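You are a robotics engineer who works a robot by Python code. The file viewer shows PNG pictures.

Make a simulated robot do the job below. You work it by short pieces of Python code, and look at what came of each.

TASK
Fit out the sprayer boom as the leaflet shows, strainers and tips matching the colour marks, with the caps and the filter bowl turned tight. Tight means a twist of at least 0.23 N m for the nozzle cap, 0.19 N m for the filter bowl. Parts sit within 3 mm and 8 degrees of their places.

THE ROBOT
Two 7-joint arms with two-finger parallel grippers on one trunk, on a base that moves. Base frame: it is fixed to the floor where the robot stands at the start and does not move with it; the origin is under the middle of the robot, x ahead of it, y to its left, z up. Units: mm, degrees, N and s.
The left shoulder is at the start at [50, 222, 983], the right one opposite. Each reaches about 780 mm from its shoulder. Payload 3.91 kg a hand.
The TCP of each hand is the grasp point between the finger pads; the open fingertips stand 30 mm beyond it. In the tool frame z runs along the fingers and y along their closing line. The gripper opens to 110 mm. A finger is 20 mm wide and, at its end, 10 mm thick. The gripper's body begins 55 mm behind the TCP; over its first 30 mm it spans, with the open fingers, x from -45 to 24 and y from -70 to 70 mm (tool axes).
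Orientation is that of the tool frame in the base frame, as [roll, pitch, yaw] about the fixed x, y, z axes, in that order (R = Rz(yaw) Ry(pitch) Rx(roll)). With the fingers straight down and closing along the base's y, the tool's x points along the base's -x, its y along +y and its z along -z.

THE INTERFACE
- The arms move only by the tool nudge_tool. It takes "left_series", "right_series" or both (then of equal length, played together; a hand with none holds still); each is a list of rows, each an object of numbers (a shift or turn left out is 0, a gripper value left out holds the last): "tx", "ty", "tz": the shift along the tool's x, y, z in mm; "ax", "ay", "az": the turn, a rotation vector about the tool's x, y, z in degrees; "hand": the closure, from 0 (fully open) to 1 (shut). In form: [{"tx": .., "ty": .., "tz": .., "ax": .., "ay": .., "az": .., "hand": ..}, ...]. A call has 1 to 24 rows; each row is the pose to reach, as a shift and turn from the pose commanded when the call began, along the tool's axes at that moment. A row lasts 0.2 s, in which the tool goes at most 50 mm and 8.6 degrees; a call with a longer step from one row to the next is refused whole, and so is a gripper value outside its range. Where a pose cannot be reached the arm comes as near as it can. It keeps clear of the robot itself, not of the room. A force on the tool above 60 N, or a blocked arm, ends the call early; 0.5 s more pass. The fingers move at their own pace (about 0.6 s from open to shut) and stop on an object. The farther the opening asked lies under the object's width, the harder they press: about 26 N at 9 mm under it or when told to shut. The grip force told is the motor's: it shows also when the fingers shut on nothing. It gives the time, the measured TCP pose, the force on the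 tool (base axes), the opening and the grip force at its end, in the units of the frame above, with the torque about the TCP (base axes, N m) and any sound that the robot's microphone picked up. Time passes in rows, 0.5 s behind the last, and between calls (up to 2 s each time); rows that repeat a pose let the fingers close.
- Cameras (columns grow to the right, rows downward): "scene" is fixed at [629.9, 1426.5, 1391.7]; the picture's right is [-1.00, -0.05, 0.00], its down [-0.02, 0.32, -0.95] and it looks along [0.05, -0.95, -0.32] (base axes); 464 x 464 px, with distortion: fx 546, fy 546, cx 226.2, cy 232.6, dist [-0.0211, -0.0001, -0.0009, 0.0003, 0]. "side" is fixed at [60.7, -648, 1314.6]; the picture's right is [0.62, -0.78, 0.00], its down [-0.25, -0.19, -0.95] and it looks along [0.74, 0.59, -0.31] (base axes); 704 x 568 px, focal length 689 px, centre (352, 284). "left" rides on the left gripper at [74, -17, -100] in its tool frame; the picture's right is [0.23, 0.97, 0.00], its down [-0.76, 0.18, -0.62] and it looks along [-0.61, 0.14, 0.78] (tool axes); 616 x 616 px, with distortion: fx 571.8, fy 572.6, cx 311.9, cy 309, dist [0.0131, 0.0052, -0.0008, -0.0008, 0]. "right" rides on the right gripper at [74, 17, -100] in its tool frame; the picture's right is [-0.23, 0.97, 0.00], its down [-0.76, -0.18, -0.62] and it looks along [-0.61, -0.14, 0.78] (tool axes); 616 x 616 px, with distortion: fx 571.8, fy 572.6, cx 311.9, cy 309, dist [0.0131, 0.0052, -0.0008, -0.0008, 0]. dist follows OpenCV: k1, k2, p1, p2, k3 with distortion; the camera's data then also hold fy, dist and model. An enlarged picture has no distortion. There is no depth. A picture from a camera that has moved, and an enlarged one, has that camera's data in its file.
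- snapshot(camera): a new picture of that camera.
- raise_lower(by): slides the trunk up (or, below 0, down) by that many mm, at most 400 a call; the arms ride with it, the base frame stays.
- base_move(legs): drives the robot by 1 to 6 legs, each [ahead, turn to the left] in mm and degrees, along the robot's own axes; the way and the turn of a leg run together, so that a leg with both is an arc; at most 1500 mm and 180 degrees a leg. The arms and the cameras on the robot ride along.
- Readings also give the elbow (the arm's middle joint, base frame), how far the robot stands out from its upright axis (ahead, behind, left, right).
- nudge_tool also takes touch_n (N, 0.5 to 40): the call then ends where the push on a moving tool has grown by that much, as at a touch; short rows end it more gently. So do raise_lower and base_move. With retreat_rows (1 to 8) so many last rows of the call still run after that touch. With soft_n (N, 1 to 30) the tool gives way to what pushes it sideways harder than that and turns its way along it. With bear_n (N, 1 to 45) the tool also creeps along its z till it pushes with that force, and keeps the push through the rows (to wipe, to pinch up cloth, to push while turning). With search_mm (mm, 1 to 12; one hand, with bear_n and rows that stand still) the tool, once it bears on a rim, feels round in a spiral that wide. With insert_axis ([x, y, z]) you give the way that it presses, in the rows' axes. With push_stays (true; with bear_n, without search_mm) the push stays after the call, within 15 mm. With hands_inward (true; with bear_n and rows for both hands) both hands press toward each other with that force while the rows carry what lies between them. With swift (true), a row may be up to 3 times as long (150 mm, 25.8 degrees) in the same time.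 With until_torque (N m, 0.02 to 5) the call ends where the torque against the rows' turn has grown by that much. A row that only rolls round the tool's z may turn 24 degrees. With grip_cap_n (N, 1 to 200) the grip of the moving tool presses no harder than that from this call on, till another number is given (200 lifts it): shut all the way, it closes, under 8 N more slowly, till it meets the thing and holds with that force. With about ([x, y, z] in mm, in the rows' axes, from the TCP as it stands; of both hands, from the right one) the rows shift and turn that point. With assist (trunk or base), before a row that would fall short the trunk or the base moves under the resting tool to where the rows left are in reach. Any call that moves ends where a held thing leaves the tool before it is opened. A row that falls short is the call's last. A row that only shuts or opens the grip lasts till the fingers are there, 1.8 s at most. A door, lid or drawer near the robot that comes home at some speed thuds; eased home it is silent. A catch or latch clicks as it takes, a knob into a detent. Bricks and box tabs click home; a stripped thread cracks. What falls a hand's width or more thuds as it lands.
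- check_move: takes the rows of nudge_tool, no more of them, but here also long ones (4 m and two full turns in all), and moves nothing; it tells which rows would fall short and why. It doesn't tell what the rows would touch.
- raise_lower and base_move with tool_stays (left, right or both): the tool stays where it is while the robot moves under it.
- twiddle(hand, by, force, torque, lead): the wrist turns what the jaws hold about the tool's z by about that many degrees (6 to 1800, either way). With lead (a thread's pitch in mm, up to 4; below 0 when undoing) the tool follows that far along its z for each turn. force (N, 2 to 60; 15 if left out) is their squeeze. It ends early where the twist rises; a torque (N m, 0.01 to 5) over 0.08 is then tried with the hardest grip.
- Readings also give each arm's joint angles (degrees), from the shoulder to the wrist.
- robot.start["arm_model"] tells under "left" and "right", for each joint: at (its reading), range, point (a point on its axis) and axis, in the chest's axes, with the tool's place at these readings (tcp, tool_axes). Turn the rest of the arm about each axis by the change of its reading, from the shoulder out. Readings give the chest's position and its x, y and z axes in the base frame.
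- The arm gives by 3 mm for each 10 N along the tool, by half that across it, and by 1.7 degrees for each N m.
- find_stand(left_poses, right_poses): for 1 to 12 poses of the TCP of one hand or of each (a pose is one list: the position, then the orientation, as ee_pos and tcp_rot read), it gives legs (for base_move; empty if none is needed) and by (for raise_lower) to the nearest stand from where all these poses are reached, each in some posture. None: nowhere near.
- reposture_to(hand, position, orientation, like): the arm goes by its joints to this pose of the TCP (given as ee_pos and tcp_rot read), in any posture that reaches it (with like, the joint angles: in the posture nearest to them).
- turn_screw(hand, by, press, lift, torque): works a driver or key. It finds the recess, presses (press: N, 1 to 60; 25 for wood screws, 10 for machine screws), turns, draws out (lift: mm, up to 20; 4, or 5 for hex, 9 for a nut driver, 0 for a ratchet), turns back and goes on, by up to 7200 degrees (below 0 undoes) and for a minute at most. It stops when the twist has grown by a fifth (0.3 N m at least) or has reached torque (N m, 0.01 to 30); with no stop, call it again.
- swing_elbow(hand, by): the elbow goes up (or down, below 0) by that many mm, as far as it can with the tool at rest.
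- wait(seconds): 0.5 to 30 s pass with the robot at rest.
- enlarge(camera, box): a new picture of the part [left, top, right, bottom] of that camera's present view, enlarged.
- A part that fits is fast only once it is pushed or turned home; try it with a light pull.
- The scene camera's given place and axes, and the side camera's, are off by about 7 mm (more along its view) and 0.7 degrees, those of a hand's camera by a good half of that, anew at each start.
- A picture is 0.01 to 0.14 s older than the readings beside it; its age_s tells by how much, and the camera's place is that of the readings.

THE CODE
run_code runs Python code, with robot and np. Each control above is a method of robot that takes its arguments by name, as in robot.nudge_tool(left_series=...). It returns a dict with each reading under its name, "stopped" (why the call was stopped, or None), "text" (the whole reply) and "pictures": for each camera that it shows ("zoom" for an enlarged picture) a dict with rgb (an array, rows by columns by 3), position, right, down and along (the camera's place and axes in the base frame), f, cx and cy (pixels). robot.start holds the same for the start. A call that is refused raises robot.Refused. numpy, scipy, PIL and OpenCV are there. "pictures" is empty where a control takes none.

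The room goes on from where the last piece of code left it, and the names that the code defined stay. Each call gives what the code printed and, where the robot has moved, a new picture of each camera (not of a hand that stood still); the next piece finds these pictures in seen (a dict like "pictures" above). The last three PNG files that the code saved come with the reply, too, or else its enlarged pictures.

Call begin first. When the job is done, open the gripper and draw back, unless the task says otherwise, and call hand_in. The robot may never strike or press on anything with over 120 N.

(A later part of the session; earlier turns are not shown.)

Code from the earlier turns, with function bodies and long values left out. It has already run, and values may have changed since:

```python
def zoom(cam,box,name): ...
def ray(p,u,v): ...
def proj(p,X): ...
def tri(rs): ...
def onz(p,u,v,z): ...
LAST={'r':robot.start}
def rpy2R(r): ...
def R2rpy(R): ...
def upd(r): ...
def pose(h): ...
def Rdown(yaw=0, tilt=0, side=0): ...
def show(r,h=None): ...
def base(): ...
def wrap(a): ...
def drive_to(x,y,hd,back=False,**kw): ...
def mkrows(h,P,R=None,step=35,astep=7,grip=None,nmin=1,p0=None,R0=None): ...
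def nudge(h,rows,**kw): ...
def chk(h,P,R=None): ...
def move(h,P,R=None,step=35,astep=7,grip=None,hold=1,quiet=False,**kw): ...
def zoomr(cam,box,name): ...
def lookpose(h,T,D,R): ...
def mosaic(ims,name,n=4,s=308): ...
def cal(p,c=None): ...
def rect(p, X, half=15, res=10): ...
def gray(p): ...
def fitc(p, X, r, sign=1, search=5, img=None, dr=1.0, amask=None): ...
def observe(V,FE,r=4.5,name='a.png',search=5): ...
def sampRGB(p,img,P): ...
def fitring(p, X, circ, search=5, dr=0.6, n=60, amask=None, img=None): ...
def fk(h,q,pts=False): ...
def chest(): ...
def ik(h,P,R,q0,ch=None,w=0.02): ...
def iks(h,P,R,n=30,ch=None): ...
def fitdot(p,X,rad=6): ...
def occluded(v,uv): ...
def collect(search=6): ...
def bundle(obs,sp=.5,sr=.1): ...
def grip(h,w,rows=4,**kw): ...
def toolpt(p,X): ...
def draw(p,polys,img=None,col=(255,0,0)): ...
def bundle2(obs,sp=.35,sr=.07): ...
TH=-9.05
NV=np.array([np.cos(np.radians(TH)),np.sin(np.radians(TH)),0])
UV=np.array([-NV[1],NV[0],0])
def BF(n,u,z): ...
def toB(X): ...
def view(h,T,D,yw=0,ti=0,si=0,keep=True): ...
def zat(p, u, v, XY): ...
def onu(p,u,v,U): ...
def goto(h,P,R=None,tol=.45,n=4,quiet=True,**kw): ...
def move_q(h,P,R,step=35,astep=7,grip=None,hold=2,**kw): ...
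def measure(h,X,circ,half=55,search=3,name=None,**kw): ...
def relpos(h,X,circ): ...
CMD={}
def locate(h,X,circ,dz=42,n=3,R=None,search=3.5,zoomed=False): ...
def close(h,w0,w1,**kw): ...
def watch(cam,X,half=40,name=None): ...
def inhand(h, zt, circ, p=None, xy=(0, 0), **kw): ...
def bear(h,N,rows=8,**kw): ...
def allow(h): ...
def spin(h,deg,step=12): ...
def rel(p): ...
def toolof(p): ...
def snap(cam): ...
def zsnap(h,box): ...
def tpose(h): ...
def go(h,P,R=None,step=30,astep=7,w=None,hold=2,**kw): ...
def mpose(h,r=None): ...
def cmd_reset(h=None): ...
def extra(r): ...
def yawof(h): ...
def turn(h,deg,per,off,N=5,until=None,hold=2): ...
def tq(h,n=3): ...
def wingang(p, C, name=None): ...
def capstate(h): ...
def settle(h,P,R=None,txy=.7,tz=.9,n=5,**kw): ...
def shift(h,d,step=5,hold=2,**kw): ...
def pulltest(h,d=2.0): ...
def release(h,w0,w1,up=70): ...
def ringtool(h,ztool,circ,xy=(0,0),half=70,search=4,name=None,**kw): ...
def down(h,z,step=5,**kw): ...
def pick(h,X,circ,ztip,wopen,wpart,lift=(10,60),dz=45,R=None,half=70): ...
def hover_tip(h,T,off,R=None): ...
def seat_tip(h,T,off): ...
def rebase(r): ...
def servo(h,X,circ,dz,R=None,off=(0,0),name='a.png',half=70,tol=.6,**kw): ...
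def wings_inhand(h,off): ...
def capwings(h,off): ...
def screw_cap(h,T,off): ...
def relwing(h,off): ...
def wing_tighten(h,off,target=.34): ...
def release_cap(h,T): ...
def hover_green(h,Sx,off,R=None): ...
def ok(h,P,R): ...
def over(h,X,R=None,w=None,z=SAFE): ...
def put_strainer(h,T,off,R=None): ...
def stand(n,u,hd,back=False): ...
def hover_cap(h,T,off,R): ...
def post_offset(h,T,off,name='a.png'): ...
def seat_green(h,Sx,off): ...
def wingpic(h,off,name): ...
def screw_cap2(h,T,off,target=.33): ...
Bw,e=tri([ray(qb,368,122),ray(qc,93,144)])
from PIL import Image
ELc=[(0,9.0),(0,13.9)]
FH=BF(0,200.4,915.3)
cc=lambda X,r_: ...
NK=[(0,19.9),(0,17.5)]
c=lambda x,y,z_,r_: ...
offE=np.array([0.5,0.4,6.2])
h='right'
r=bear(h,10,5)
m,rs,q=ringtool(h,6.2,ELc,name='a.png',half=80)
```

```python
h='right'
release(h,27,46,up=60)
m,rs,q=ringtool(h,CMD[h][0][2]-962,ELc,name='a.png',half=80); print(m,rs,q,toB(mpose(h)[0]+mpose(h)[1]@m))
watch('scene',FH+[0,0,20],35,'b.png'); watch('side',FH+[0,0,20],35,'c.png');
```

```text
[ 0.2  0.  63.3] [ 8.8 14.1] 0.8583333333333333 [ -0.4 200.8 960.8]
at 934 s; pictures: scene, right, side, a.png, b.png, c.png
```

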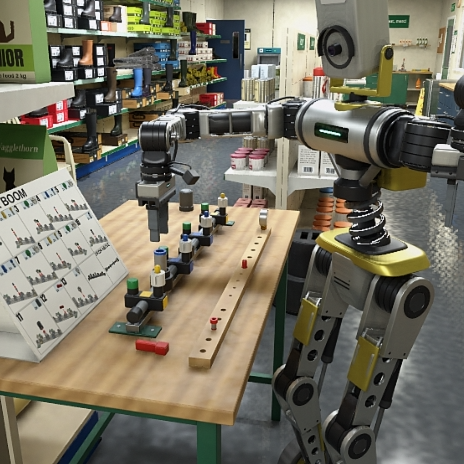

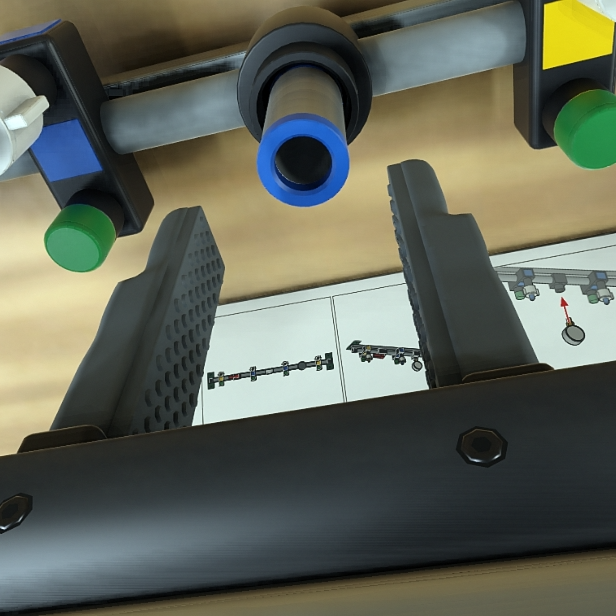

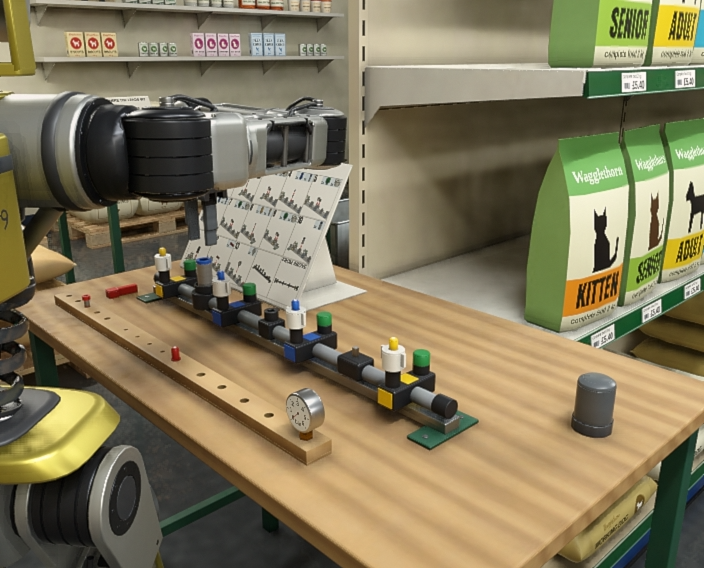

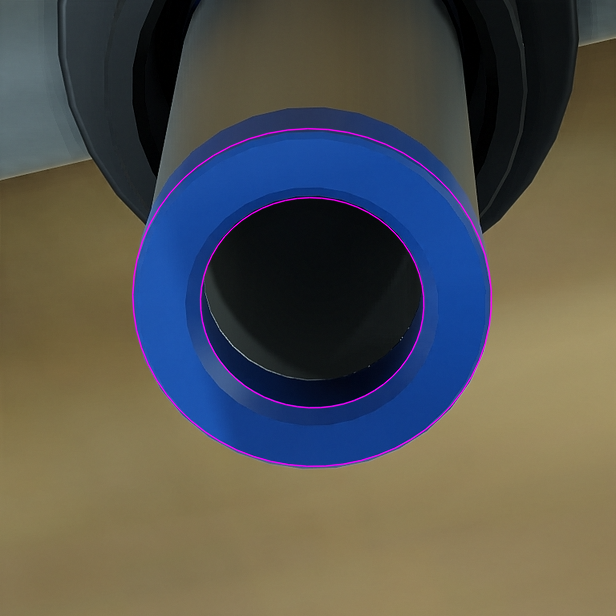

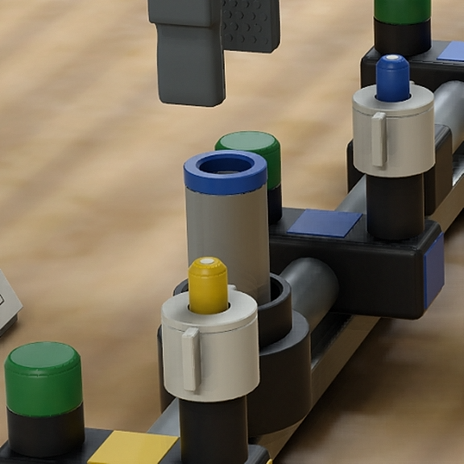

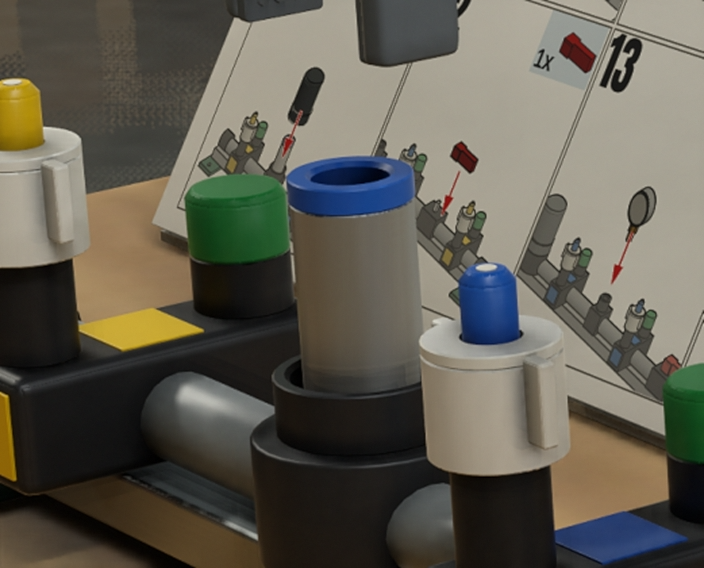

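```python
h='right'
print(allow(h))
P=CMD[h][0].copy(); go(h,[P[0],P[1],1090],step=20,w=66)
print(toB(Bw))
for yw in (TH,TH-20,TH-40):
    print(yw,chk(h,np.r_[Bw[:2],1060],Rdown(yw))['text'],'|',chk(h,np.r_[Bw[:2],915],Rdown(yw))['text'])
print(robot.start['arm_model']['right'].keys() if hasattr(robot.start['arm_model']['right'],'keys') else type(robot.start['arm_model']['right']))
```

```text
(["right joints allow a turn about the tool's z of: [250.0, -90.0]"], [87.1, 26.0, -85.6, 85.7, -92.6, 93.1, -80.3])
[ 147.1 -494.2  921.4]
-9.05 right hand would fall short: row 20, 21 (row 20: joint 7 at its end (1 is at the shoulder); short by 21.0 mm and 0.0 degrees; another posture of the arm reaches the last pose; with assist the robot looks for a place from which the rows are in reach) | right hand would fall short: row 20, 21 (row 20: joint 7 at its end (1 is at the shoulder); short by 24.0 mm and 0.0 degrees; another posture of the arm reaches the last pose; with assist the robot looks for a place from which the rows are in reach)
-29.05 every row is in reach | every row is in reach
-49.05 every row is in reach | every row is in reach
dict_keys(['at', 'range', 'point', 'axis', 'slides', 'tcp', 'tool_axes'])
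at 936 s; pictures: scene, right, side
```

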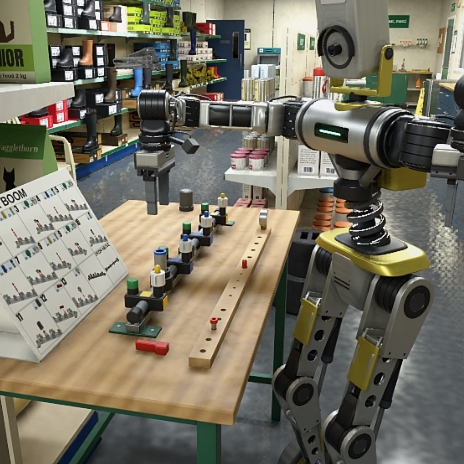

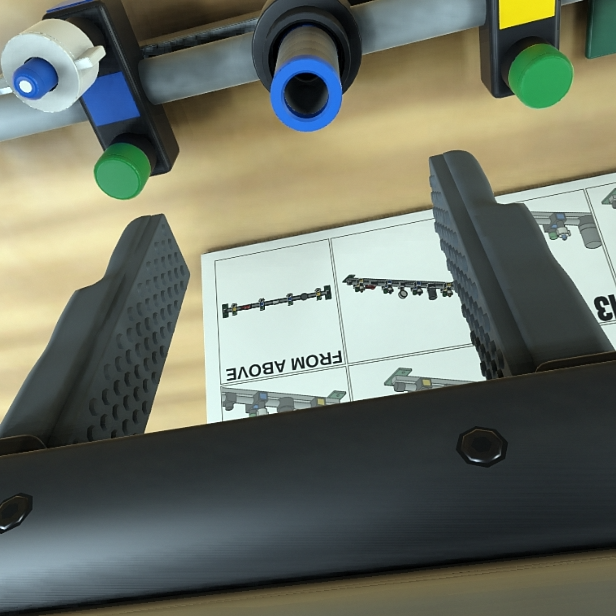

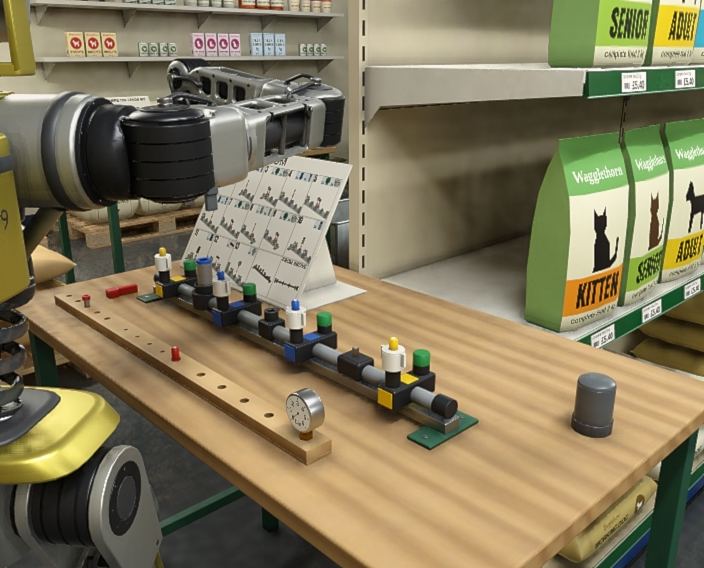

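```python
h='right'
RB=Rdown(TH-40)
r=go(h,np.r_[Bw[:2],1090],RB); print(r['stopped'],allow(h))
r=go(h,np.r_[Bw[:2],990],RB)
p0=snap(h); uv=proj(cal(p0),Bw)[0]
p=zsnap(h,[uv[0]-110,uv[1]-130,uv[0]+110,uv[1]+90])
Image.fromarray(draw(p,[cc(Bw,16.8),cc(Bw-[0,0,7],24),cc(np.r_[Bw[:2],865],26),cc(np.r_[Bw[:2],850],26)],None,(255,0,255))).save('a.png')
watch('side',Bw-[0,0,30],60,'c.png');
```

```text
None (["right joints allow a turn about the tool's z of: [310.0, -20.0]"], [84.3, 110.1, -72.4, 64.9, -93.5, 102.0, -144.9])
at 943 s; pictures: scene, right, side, a.png, c.png
```

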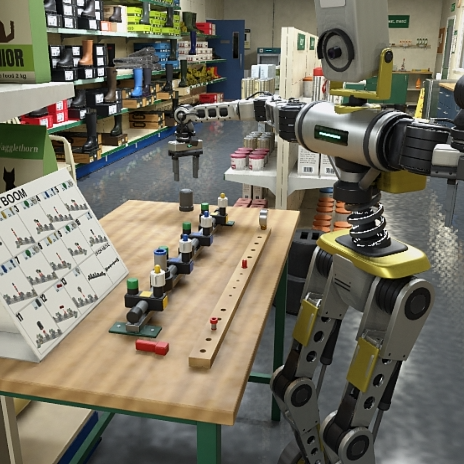

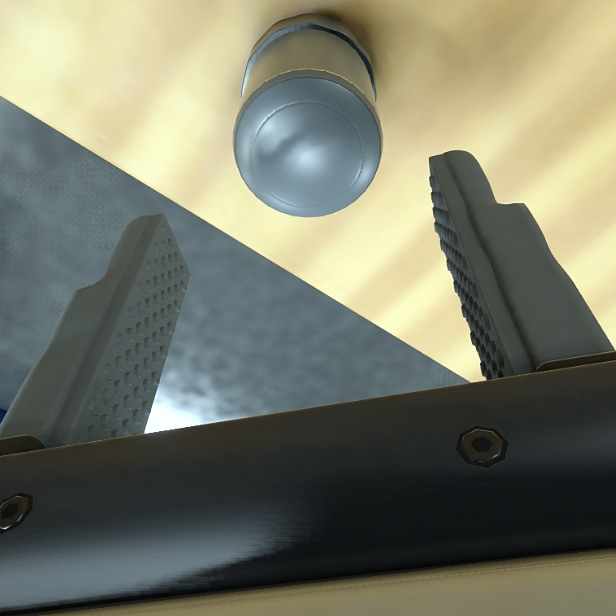

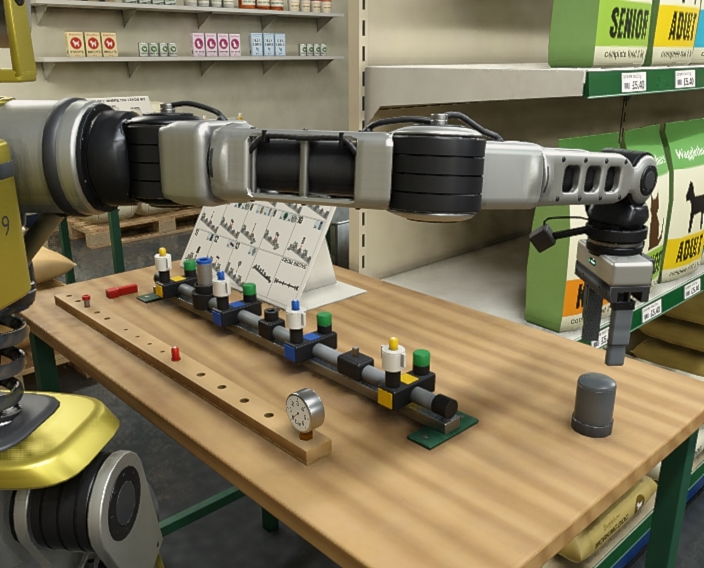

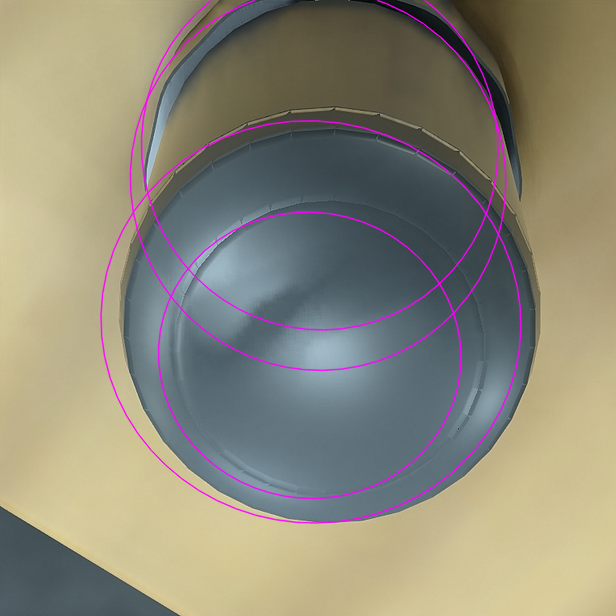

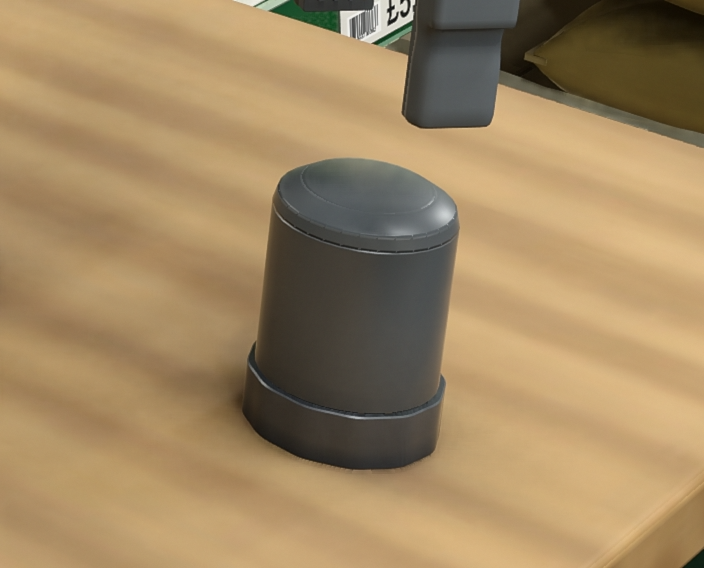

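```python
h='right'
BWc=[(0,17.0),(-3.5,23.6)]
res=[]
for yw,nm in ((TH-40,'a.png'),(TH-130,'b.png')):
    r=go(h,np.r_[Bw[:2],990],Rdown(yw)); 
    P_,R_=mpose(h)
    m,rs,q=ringtool(h,P_[2]-921.4,BWc,name=nm,half=100,search=4); X_=P_+R_@m; print(m,rs,q,toB(X_)); res.append((X_,R_[:,0]))
```

```text
[ 0.9  1.8 68.9] [16.7 23.7] 0.4 [ 147.5 -491.4  921.4]
[ 2.  -0.5 69.3] [17.  23.6] 0.36666666666666664 [ 148.5 -492.5  921.4]
at 946 s; pictures: scene, right, side, a.png, b.png
```

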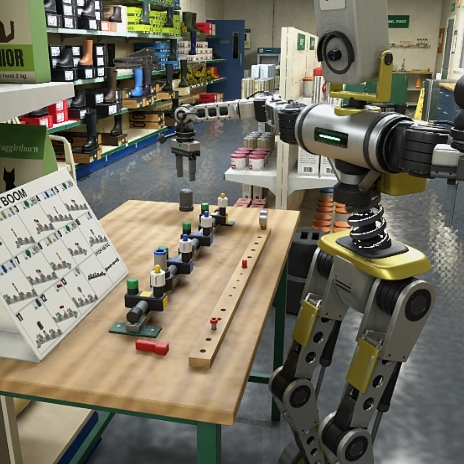

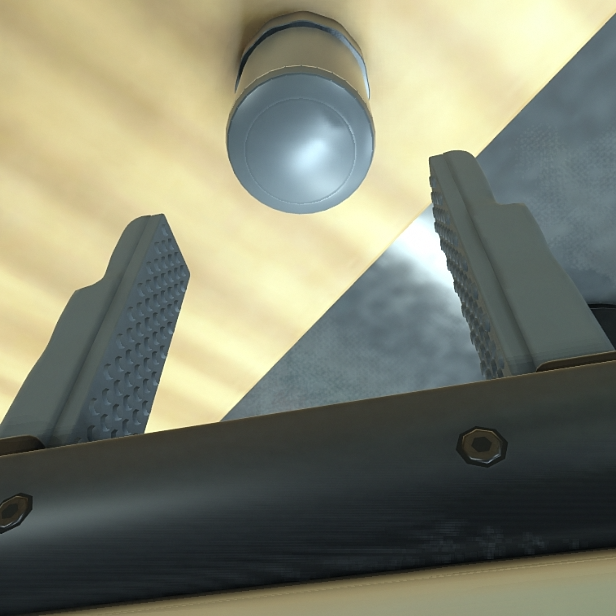

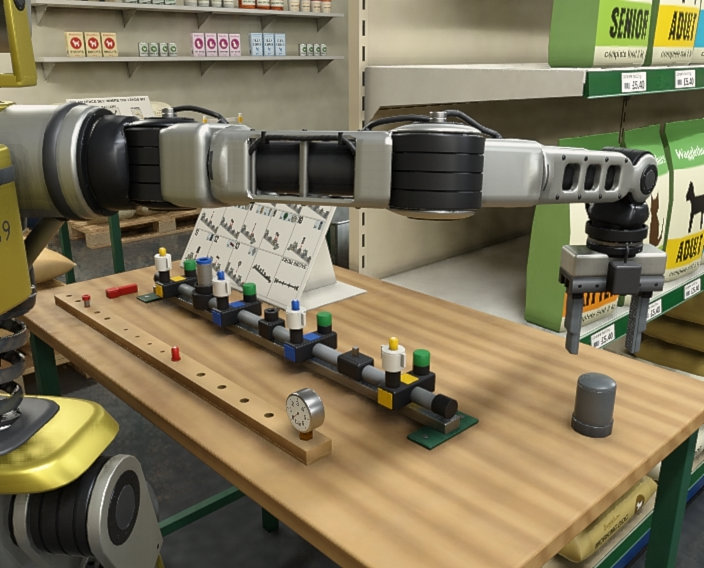

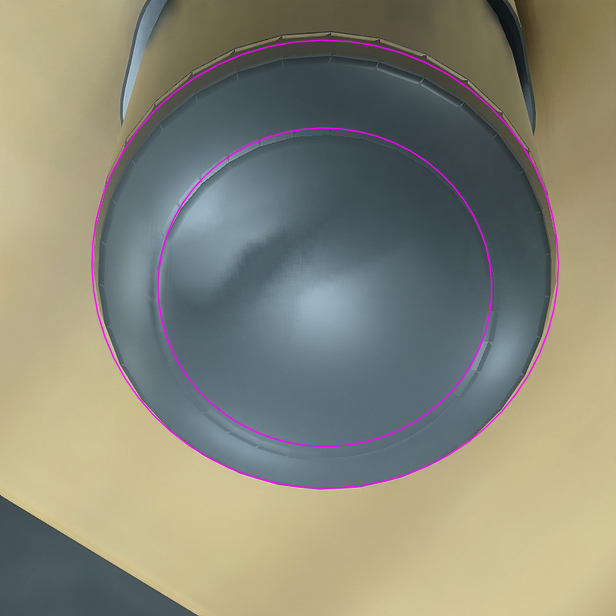

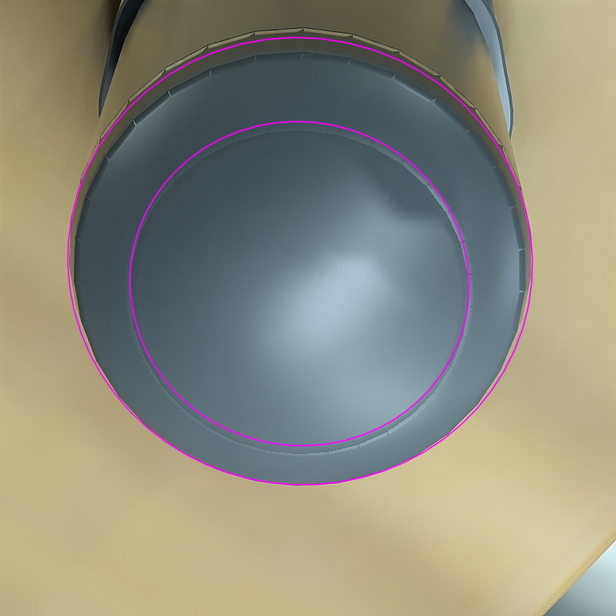

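```python
h='right'
Bw=BF(148.2,-492.4,921.4)
RB=Rdown(TH-50)
r=go(h,np.r_[Bw[:2],975],RB); r=go(h,np.r_[Bw[:2],965],RB)
P_,R_=mpose(h); m,rs,q=ringtool(h,P_[2]-921.4,[(0,17.2),(-5.5,23.8)],name='a.png',half=115,search=3); print(m,rs,q,toB(P_+R_@m))
r=down(h,912,touch_n=4); print(r['stopped'],toB(CMD[h][0]))
watch('side',Bw-[0,0,20],60,'c.png');watch('scene',Bw-[0,0,20],50,'b.png');
```

```text
[ 0.3  0.7 42.3] [16.9 23.9] 0.5583333333333333 [ 147.5 -491.9  921.4]
None [ 147.6 -492.3  912.4]
at 953 s; pictures: scene, right, side, a.png, c.png, b.png
```

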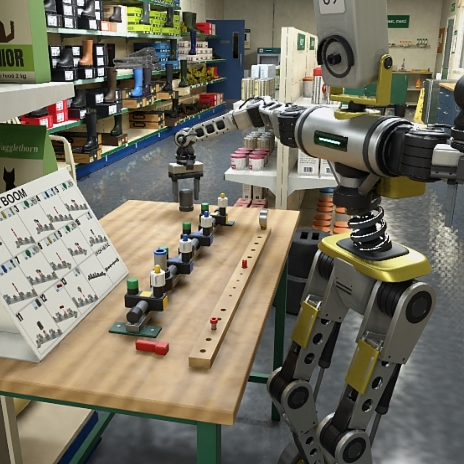

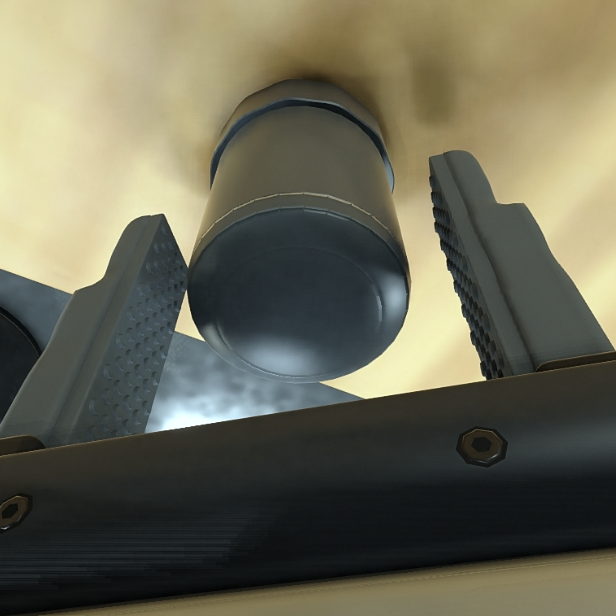

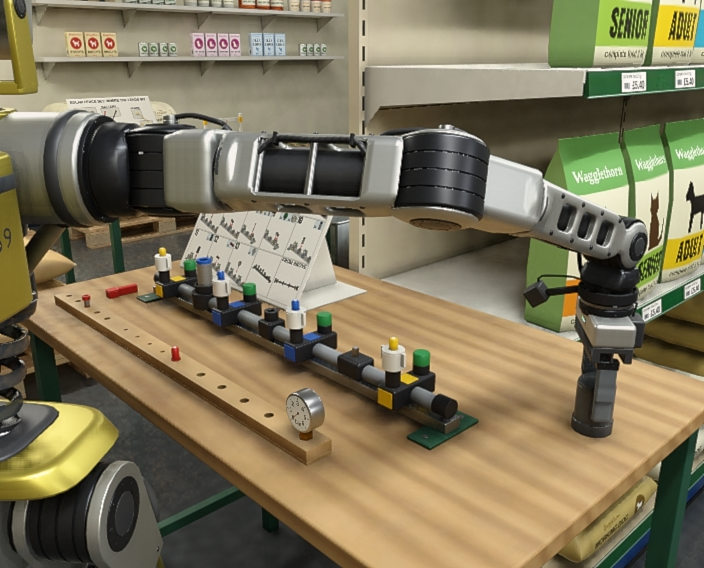

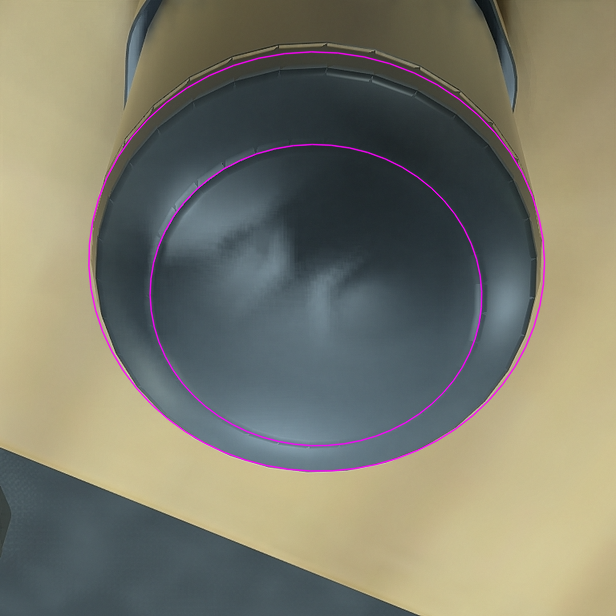

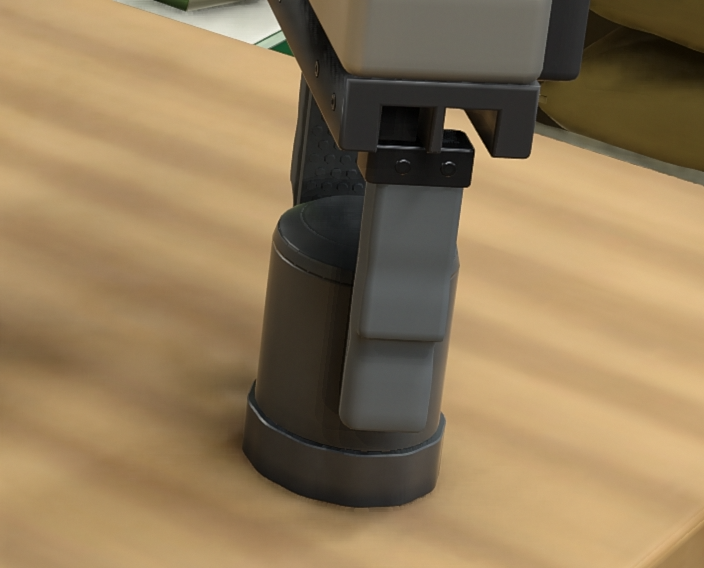

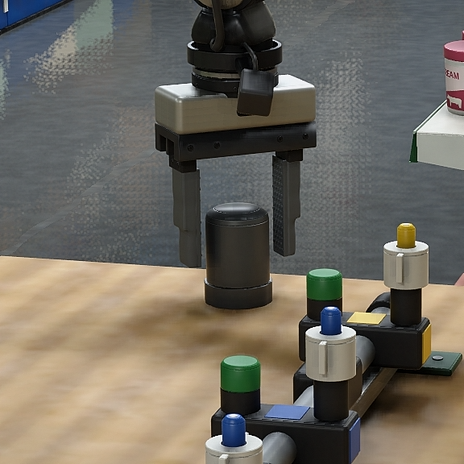

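```python
h='right'
zt=mpose(h)[0][2]-921.4; print(zt,[l for l in LAST['r']['text'].split('\n') if l.startswith(('chest','trunk','stands'))])
r=close(h,62,34)
r=shift(h,[0,0,10],step=3); print(r[h+'_wrist_force'],r[h+'_gripper_width'])
r=shift(h,[0,0,50],step=12); print(r[h+'_wrist_force'],r[h+'_gripper_width'])
m,rs,q=ringtool(h,zt,[(0,16.9),(-5.5,23.9)],name='a.png',half=150,search=3); print(m,rs,q)
p0=snap(h); uv=proj(cal(p0),toolpt(p0,[10,0,40]))[0]
p=zsnap(h,[uv[0]-120,uv[1]-100,uv[0]+120,uv[1]+140])
zb=zt+72.4
Image.fromarray(draw(p,[c(0,0,zb,26),c(0,0,zb-16,24),c(0,0,zt+8,24)],None,(255,0,255))).save('b.png')
watch('side',CMD[h][0]-[0,0,20],60,'c.png');
```

```text
-7.6367675374625605 ['trunk travel left (down, up): [-436.0, 47.0]', 'stands out: [293.0, 293.0, 546.0, 769.0]', 'chest position: [377.1, 133.2, 1193.8]', 'chest axes: [[0.8557, 0.5175, 0.0], [-0.5175, 0.8557, 0.0], [0.0, 0.0, 1.0]]']
closed w 47.0 g 25.4 F [0.4, -0.6, -0.7] T [0.01, 0.0, 0.01] None
[0.0, -0.5, -0.3] 47.0
[0.3, 0.1, -0.3] 47.0
[-2.6 -0.6 -7.6] [16.5 23.7] 0.375
at 958 s; pictures: scene, right, side, a.png, b.png, c.png
```

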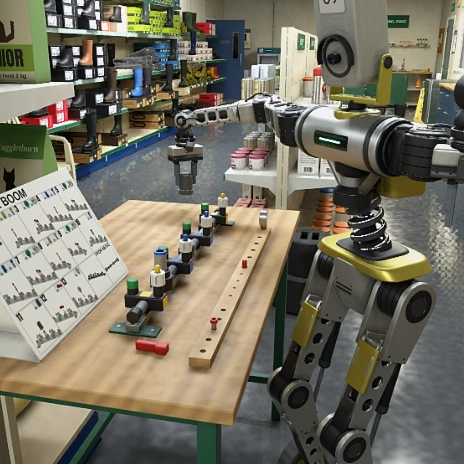

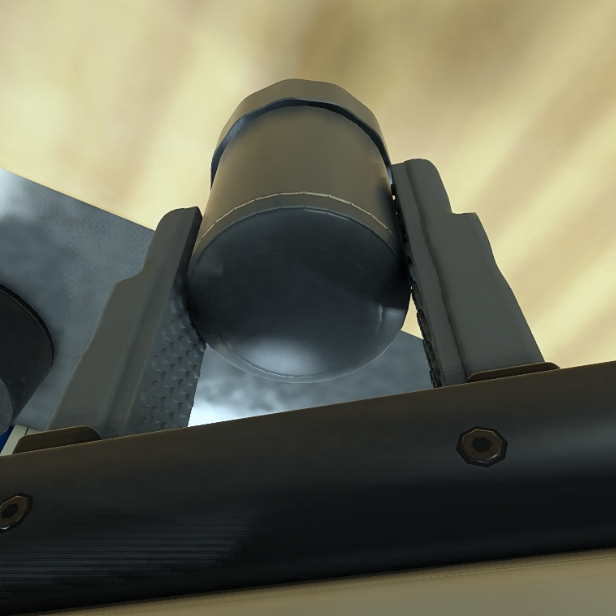

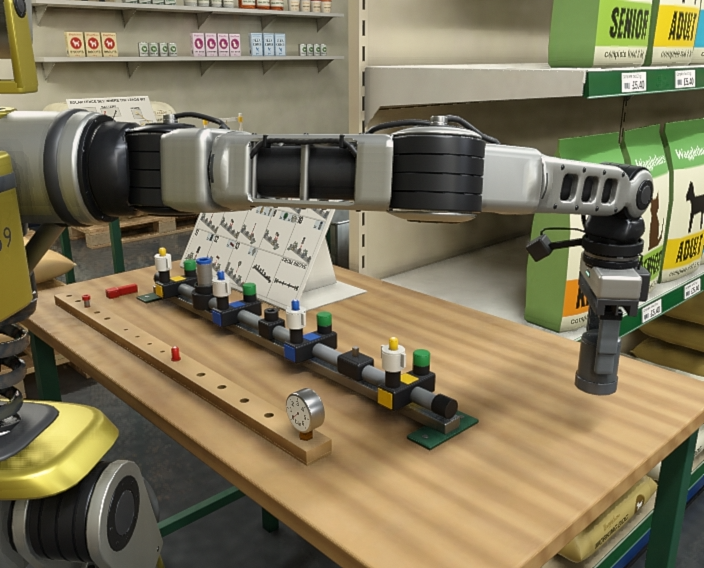

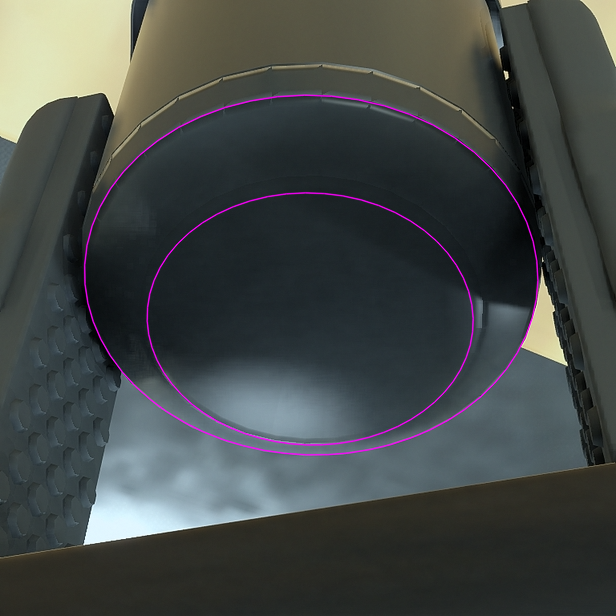

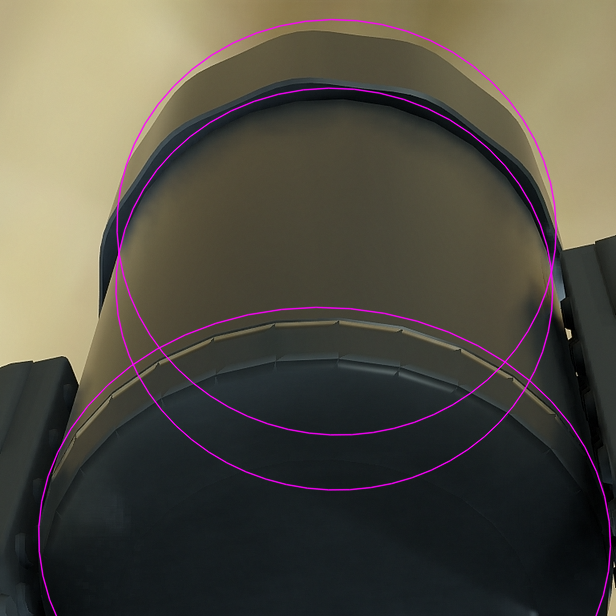

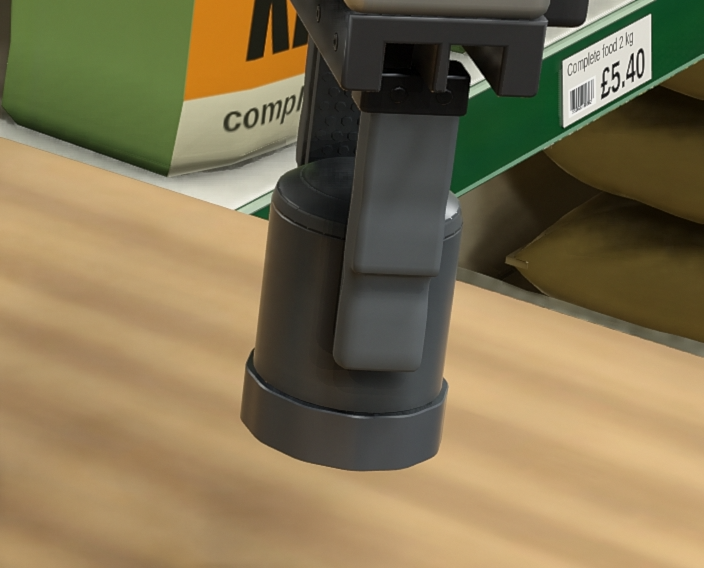

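```python
h='right'
offB=np.array([-1.1,-0.3,-8.3]); ZB=offB[2]+72.4
P=CMD[h][0].copy(); go(h,[P[0],P[1],1095],step=20)
FH=BF(-0.5,200.7,915.3)
R1=Rdown(TH)
ok(h,BF(0,0,1095),Rdown(TH-10)); r=go(h,BF(0,0,1095),Rdown(TH-10))
RS=Rdown(TH+70)
tgt=np.r_[(FH-RS@np.r_[offB[:2],0])[:2],1095]
ok(h,tgt,RS); r=go(h,tgt,RS); print(r['stopped'],allow(h))
r=go(h,np.r_[tgt[:2],962+ZB+12],RS,step=10); r=go(h,np.r_[tgt[:2],962+ZB+8],RS,step=10); print(toB(CMD[h][0]),allow(h))
watch('scene',FH+[0,0,50],40,'b.png'); watch('side',FH+[0,0,50],40,'c.png');
```

```text
None (["right joints allow a turn about the tool's z of: [320.0, -20.0]"], [93.3, 25.1, -79.8, 84.6, -88.2, 101.9, -149.9])
[  -1.2  200.1 1034.6] (["right joints allow a turn about the tool's z of: [320.0, -20.0]"], [87.6, 25.9, -82.7, 86.0, -92.6, 96.2, -150.0])
at 970 s; pictures: scene, right, side, b.png, c.png
```

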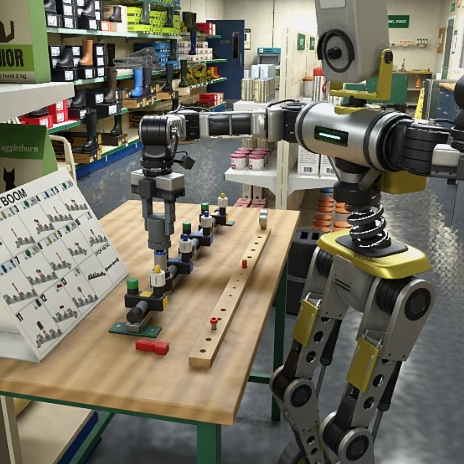

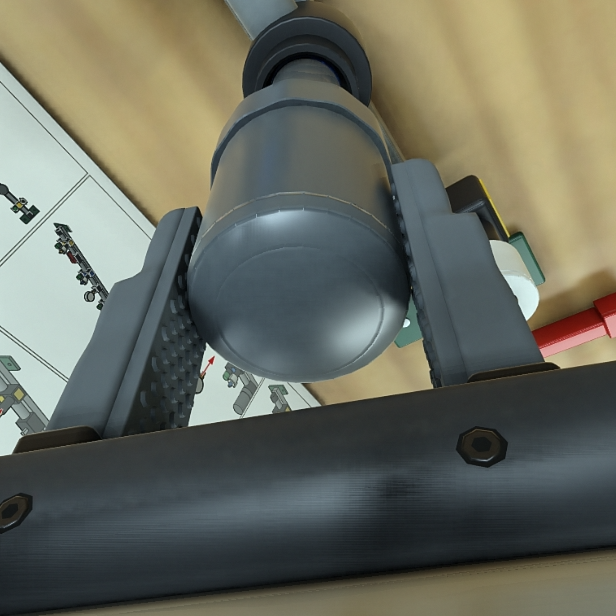

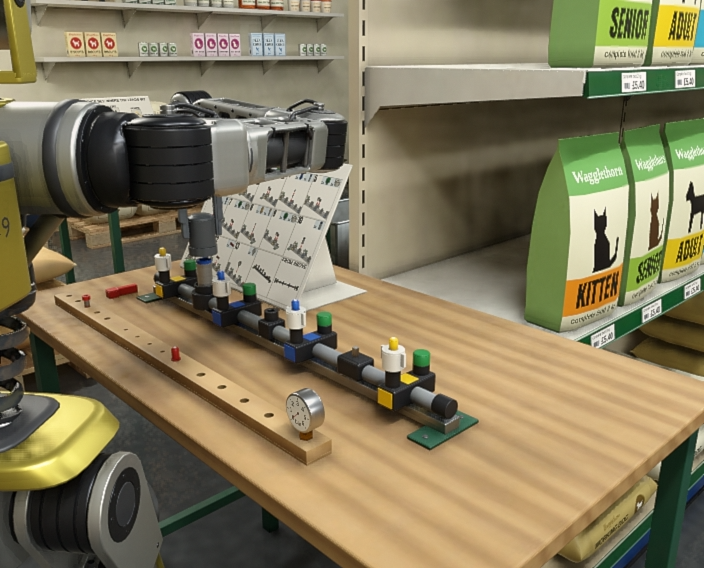

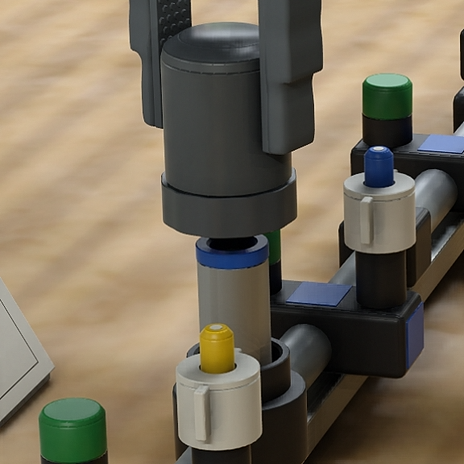

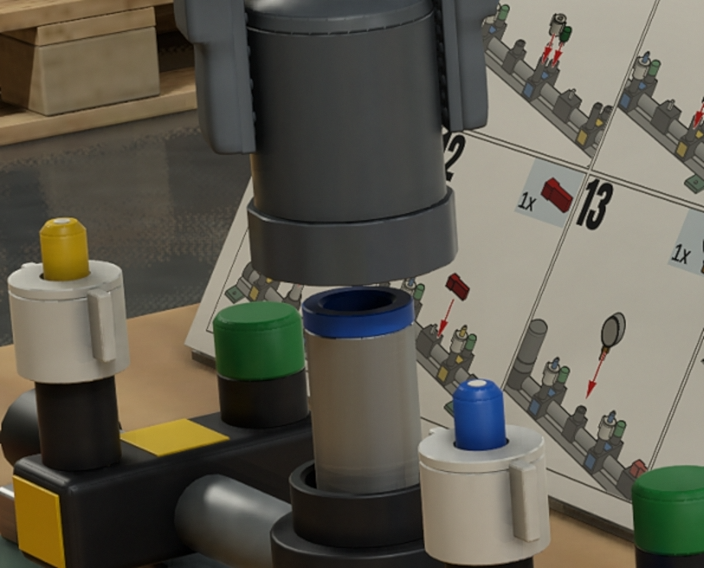

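```python
h='right'
P=CMD[h][0].copy()+(-0.6)*NV+(-0.3)*UV
r=go(h,np.r_[P[:2],919.5+ZB],RS,step=4,touch_n=3); print(r['stopped'],toB(CMD[h][0]),r[h+'_wrist_force'],r[h+'_tcp_rot'])
watch('scene',FH+[0,0,10],35,'b.png'); watch('side',FH+[0,0,10],30,'c.png');
p0=snap(h); uv=proj(cal(p0),toolpt(p0,[10,0,60]))[0]
p=zsnap(h,[uv[0]-110,uv[1]-100,uv[0]+110,uv[1]+120]); Image.fromarray(np.clip(p['rgb']*1.6,0,255).astype(np.uint8)).save('a.png')
```

```text
None [ -1.8 199.7 983.3] [0.1, 0.0, -0.3] [-179.9, -0.1, -119.0]
at 973 s; pictures: scene, right, side, b.png, c.png, a.png
```

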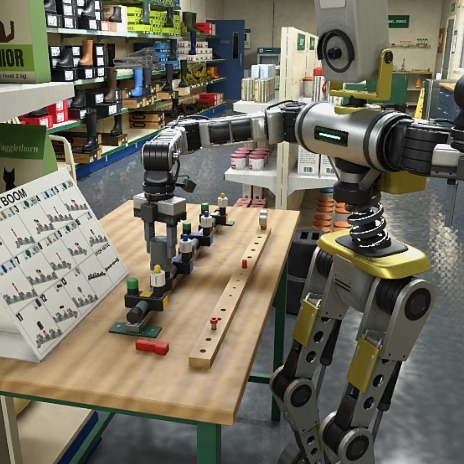

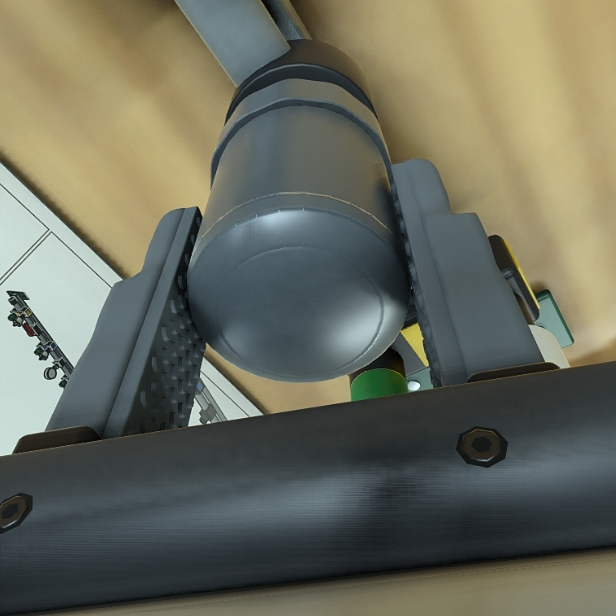

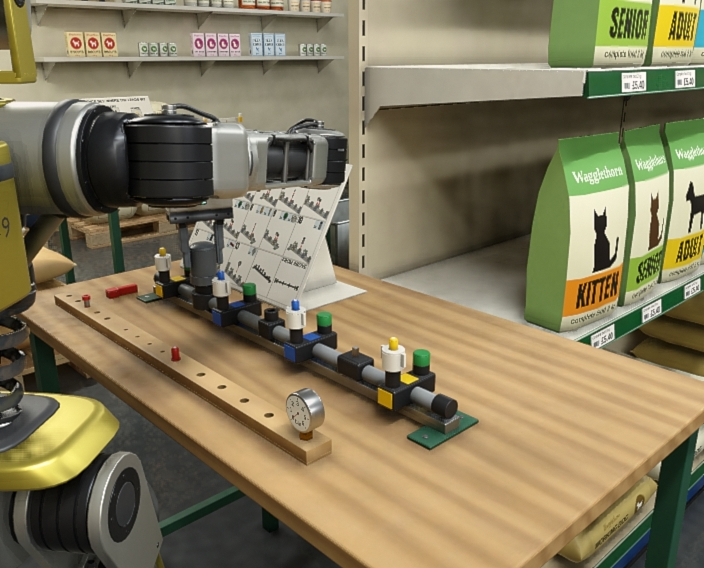

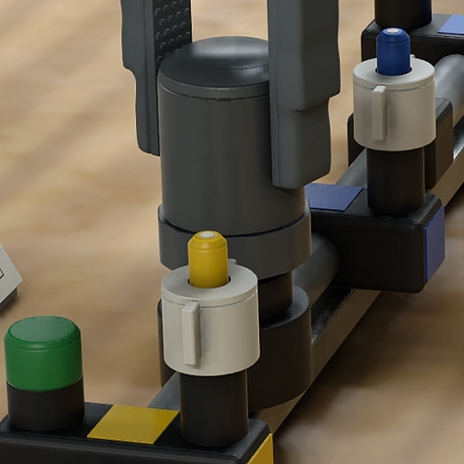

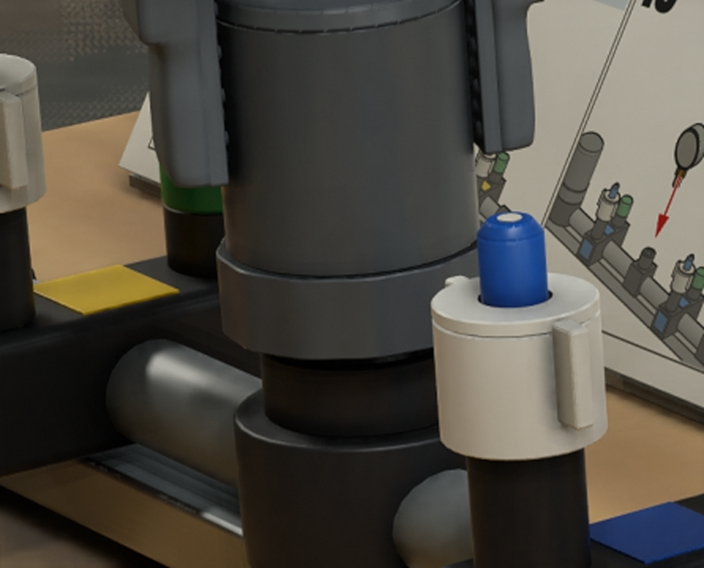

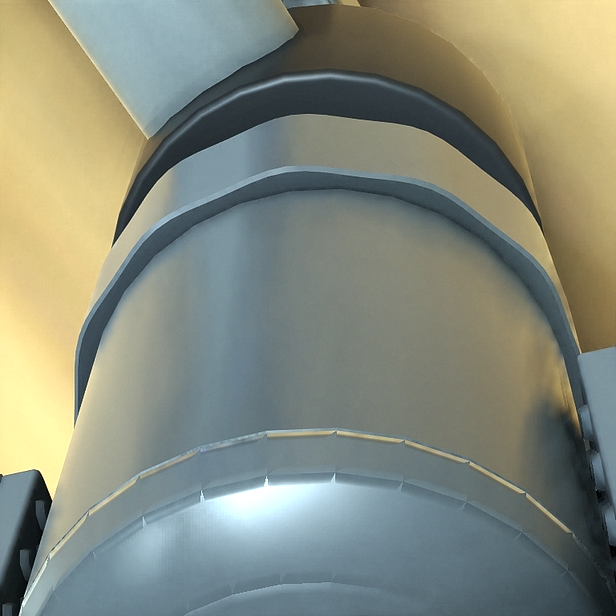

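```python
h='right'
P=CMD[h][0].copy()+1.1*NV+(-0.4)*UV
r=go(h,P+[0,0,1.5],RS); r=go(h,P+[0,0,-1],RS)
watch('scene',FH+[0,0,10],35,'a.png')
r=down(h,900+ZB,step=1.5,touch_n=3); print(r['stopped'],toB(CMD[h][0]),'bottom',CMD[h][0][2]-ZB,r[h+'_wrist_force'],r[h+'_torque'],extra(r))
watch('scene',FH+[0,0,10],35,'b.png'); watch('side',FH+[0,0,10],30,'c.png');
```

```text
STOP stopped in row 5 (right hand): the force on the tool changed by as much as was asked; the commanded pose now lies on the row's line, as far along as the tool got []
stopped in row 5 (right hand): the force on the tool changed by as much as was asked; the commanded pose now lies on the row's line, as far along as the tool got [ -0.7 198.6 979.4] bottom 915.3270540090776 [-0.4, -1.5, 0.0] [0.0, 0.01, -0.02] ["stopped in row 5 (right hand): the force on the tool changed by as much as was asked; the commanded pose now lies on the row's line, as far along as the tool got"]
at 976 s; pictures: scene, right, side, a.png, b.png, c.png
```

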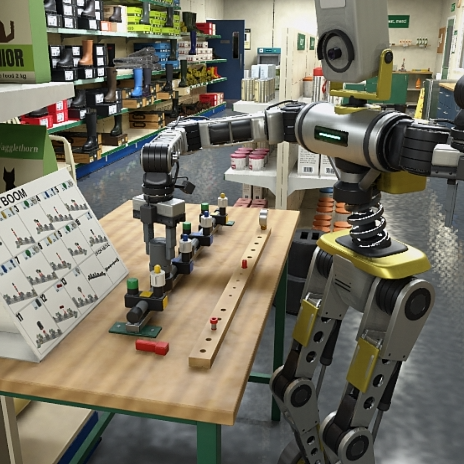

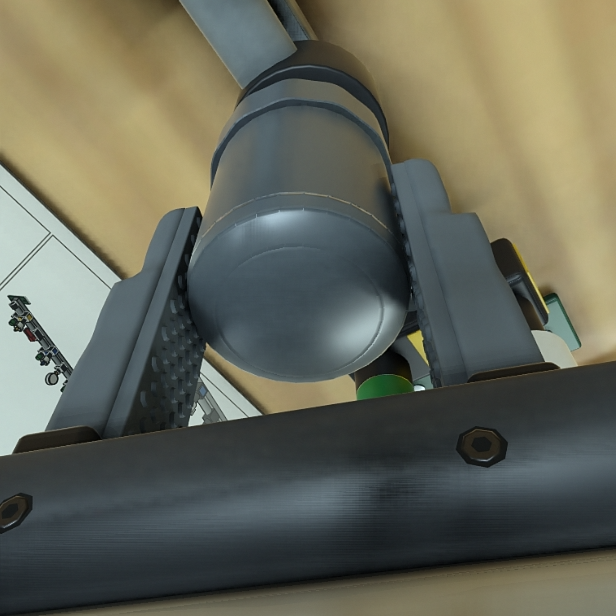

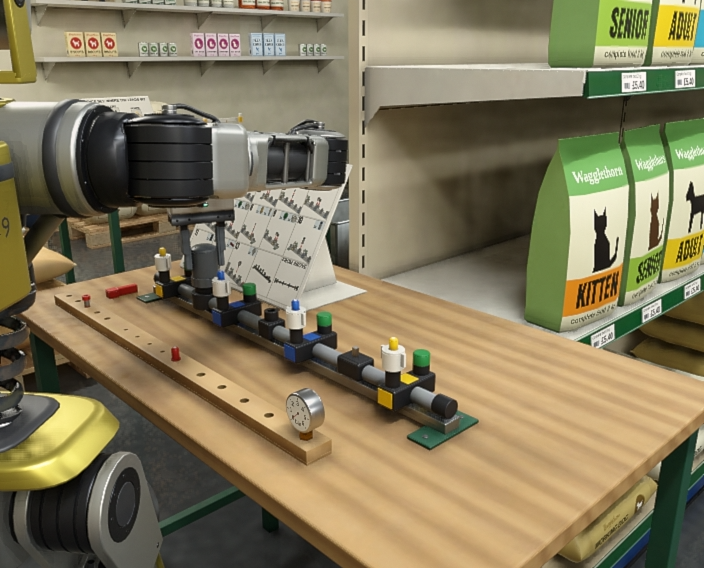

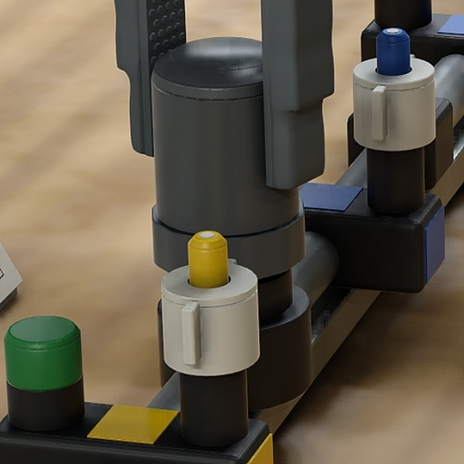

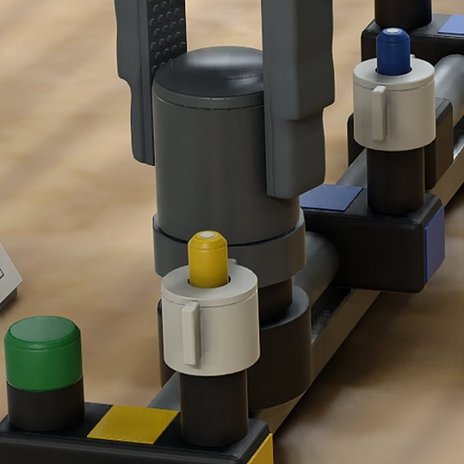

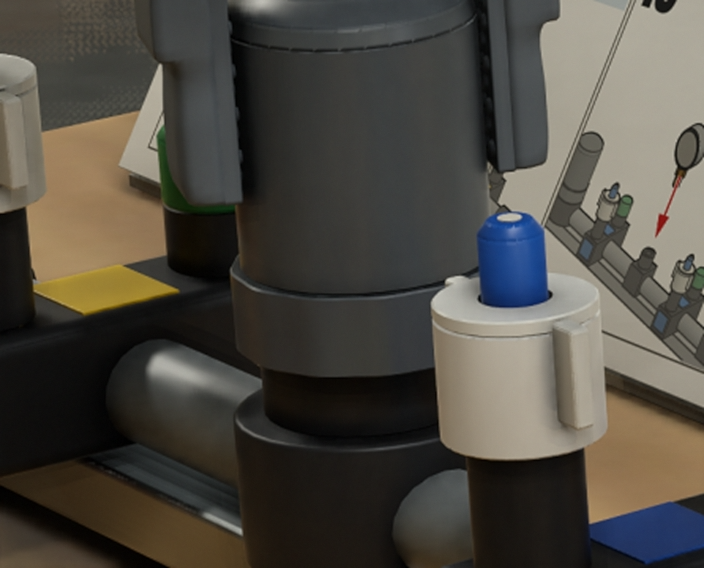

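```python
h='right'
P=CMD[h][0].copy()
r=go(h,P+[0,0,4]+(-0.8)*NV+1.0*UV,RS); r=shift(h,[0,0,-2])
print(toB(CMD[h][0]),toB(mpose(h)[0]))
watch('scene',FH+[0,0,10],35,'b.png'); watch('side',FH+[0,0,10],30,'c.png');
```

```text
[ -1.3 200.5 980.7] [ -1.3 200.9 980.1]
at 977 s; pictures: scene, side, b.png, c.png
```

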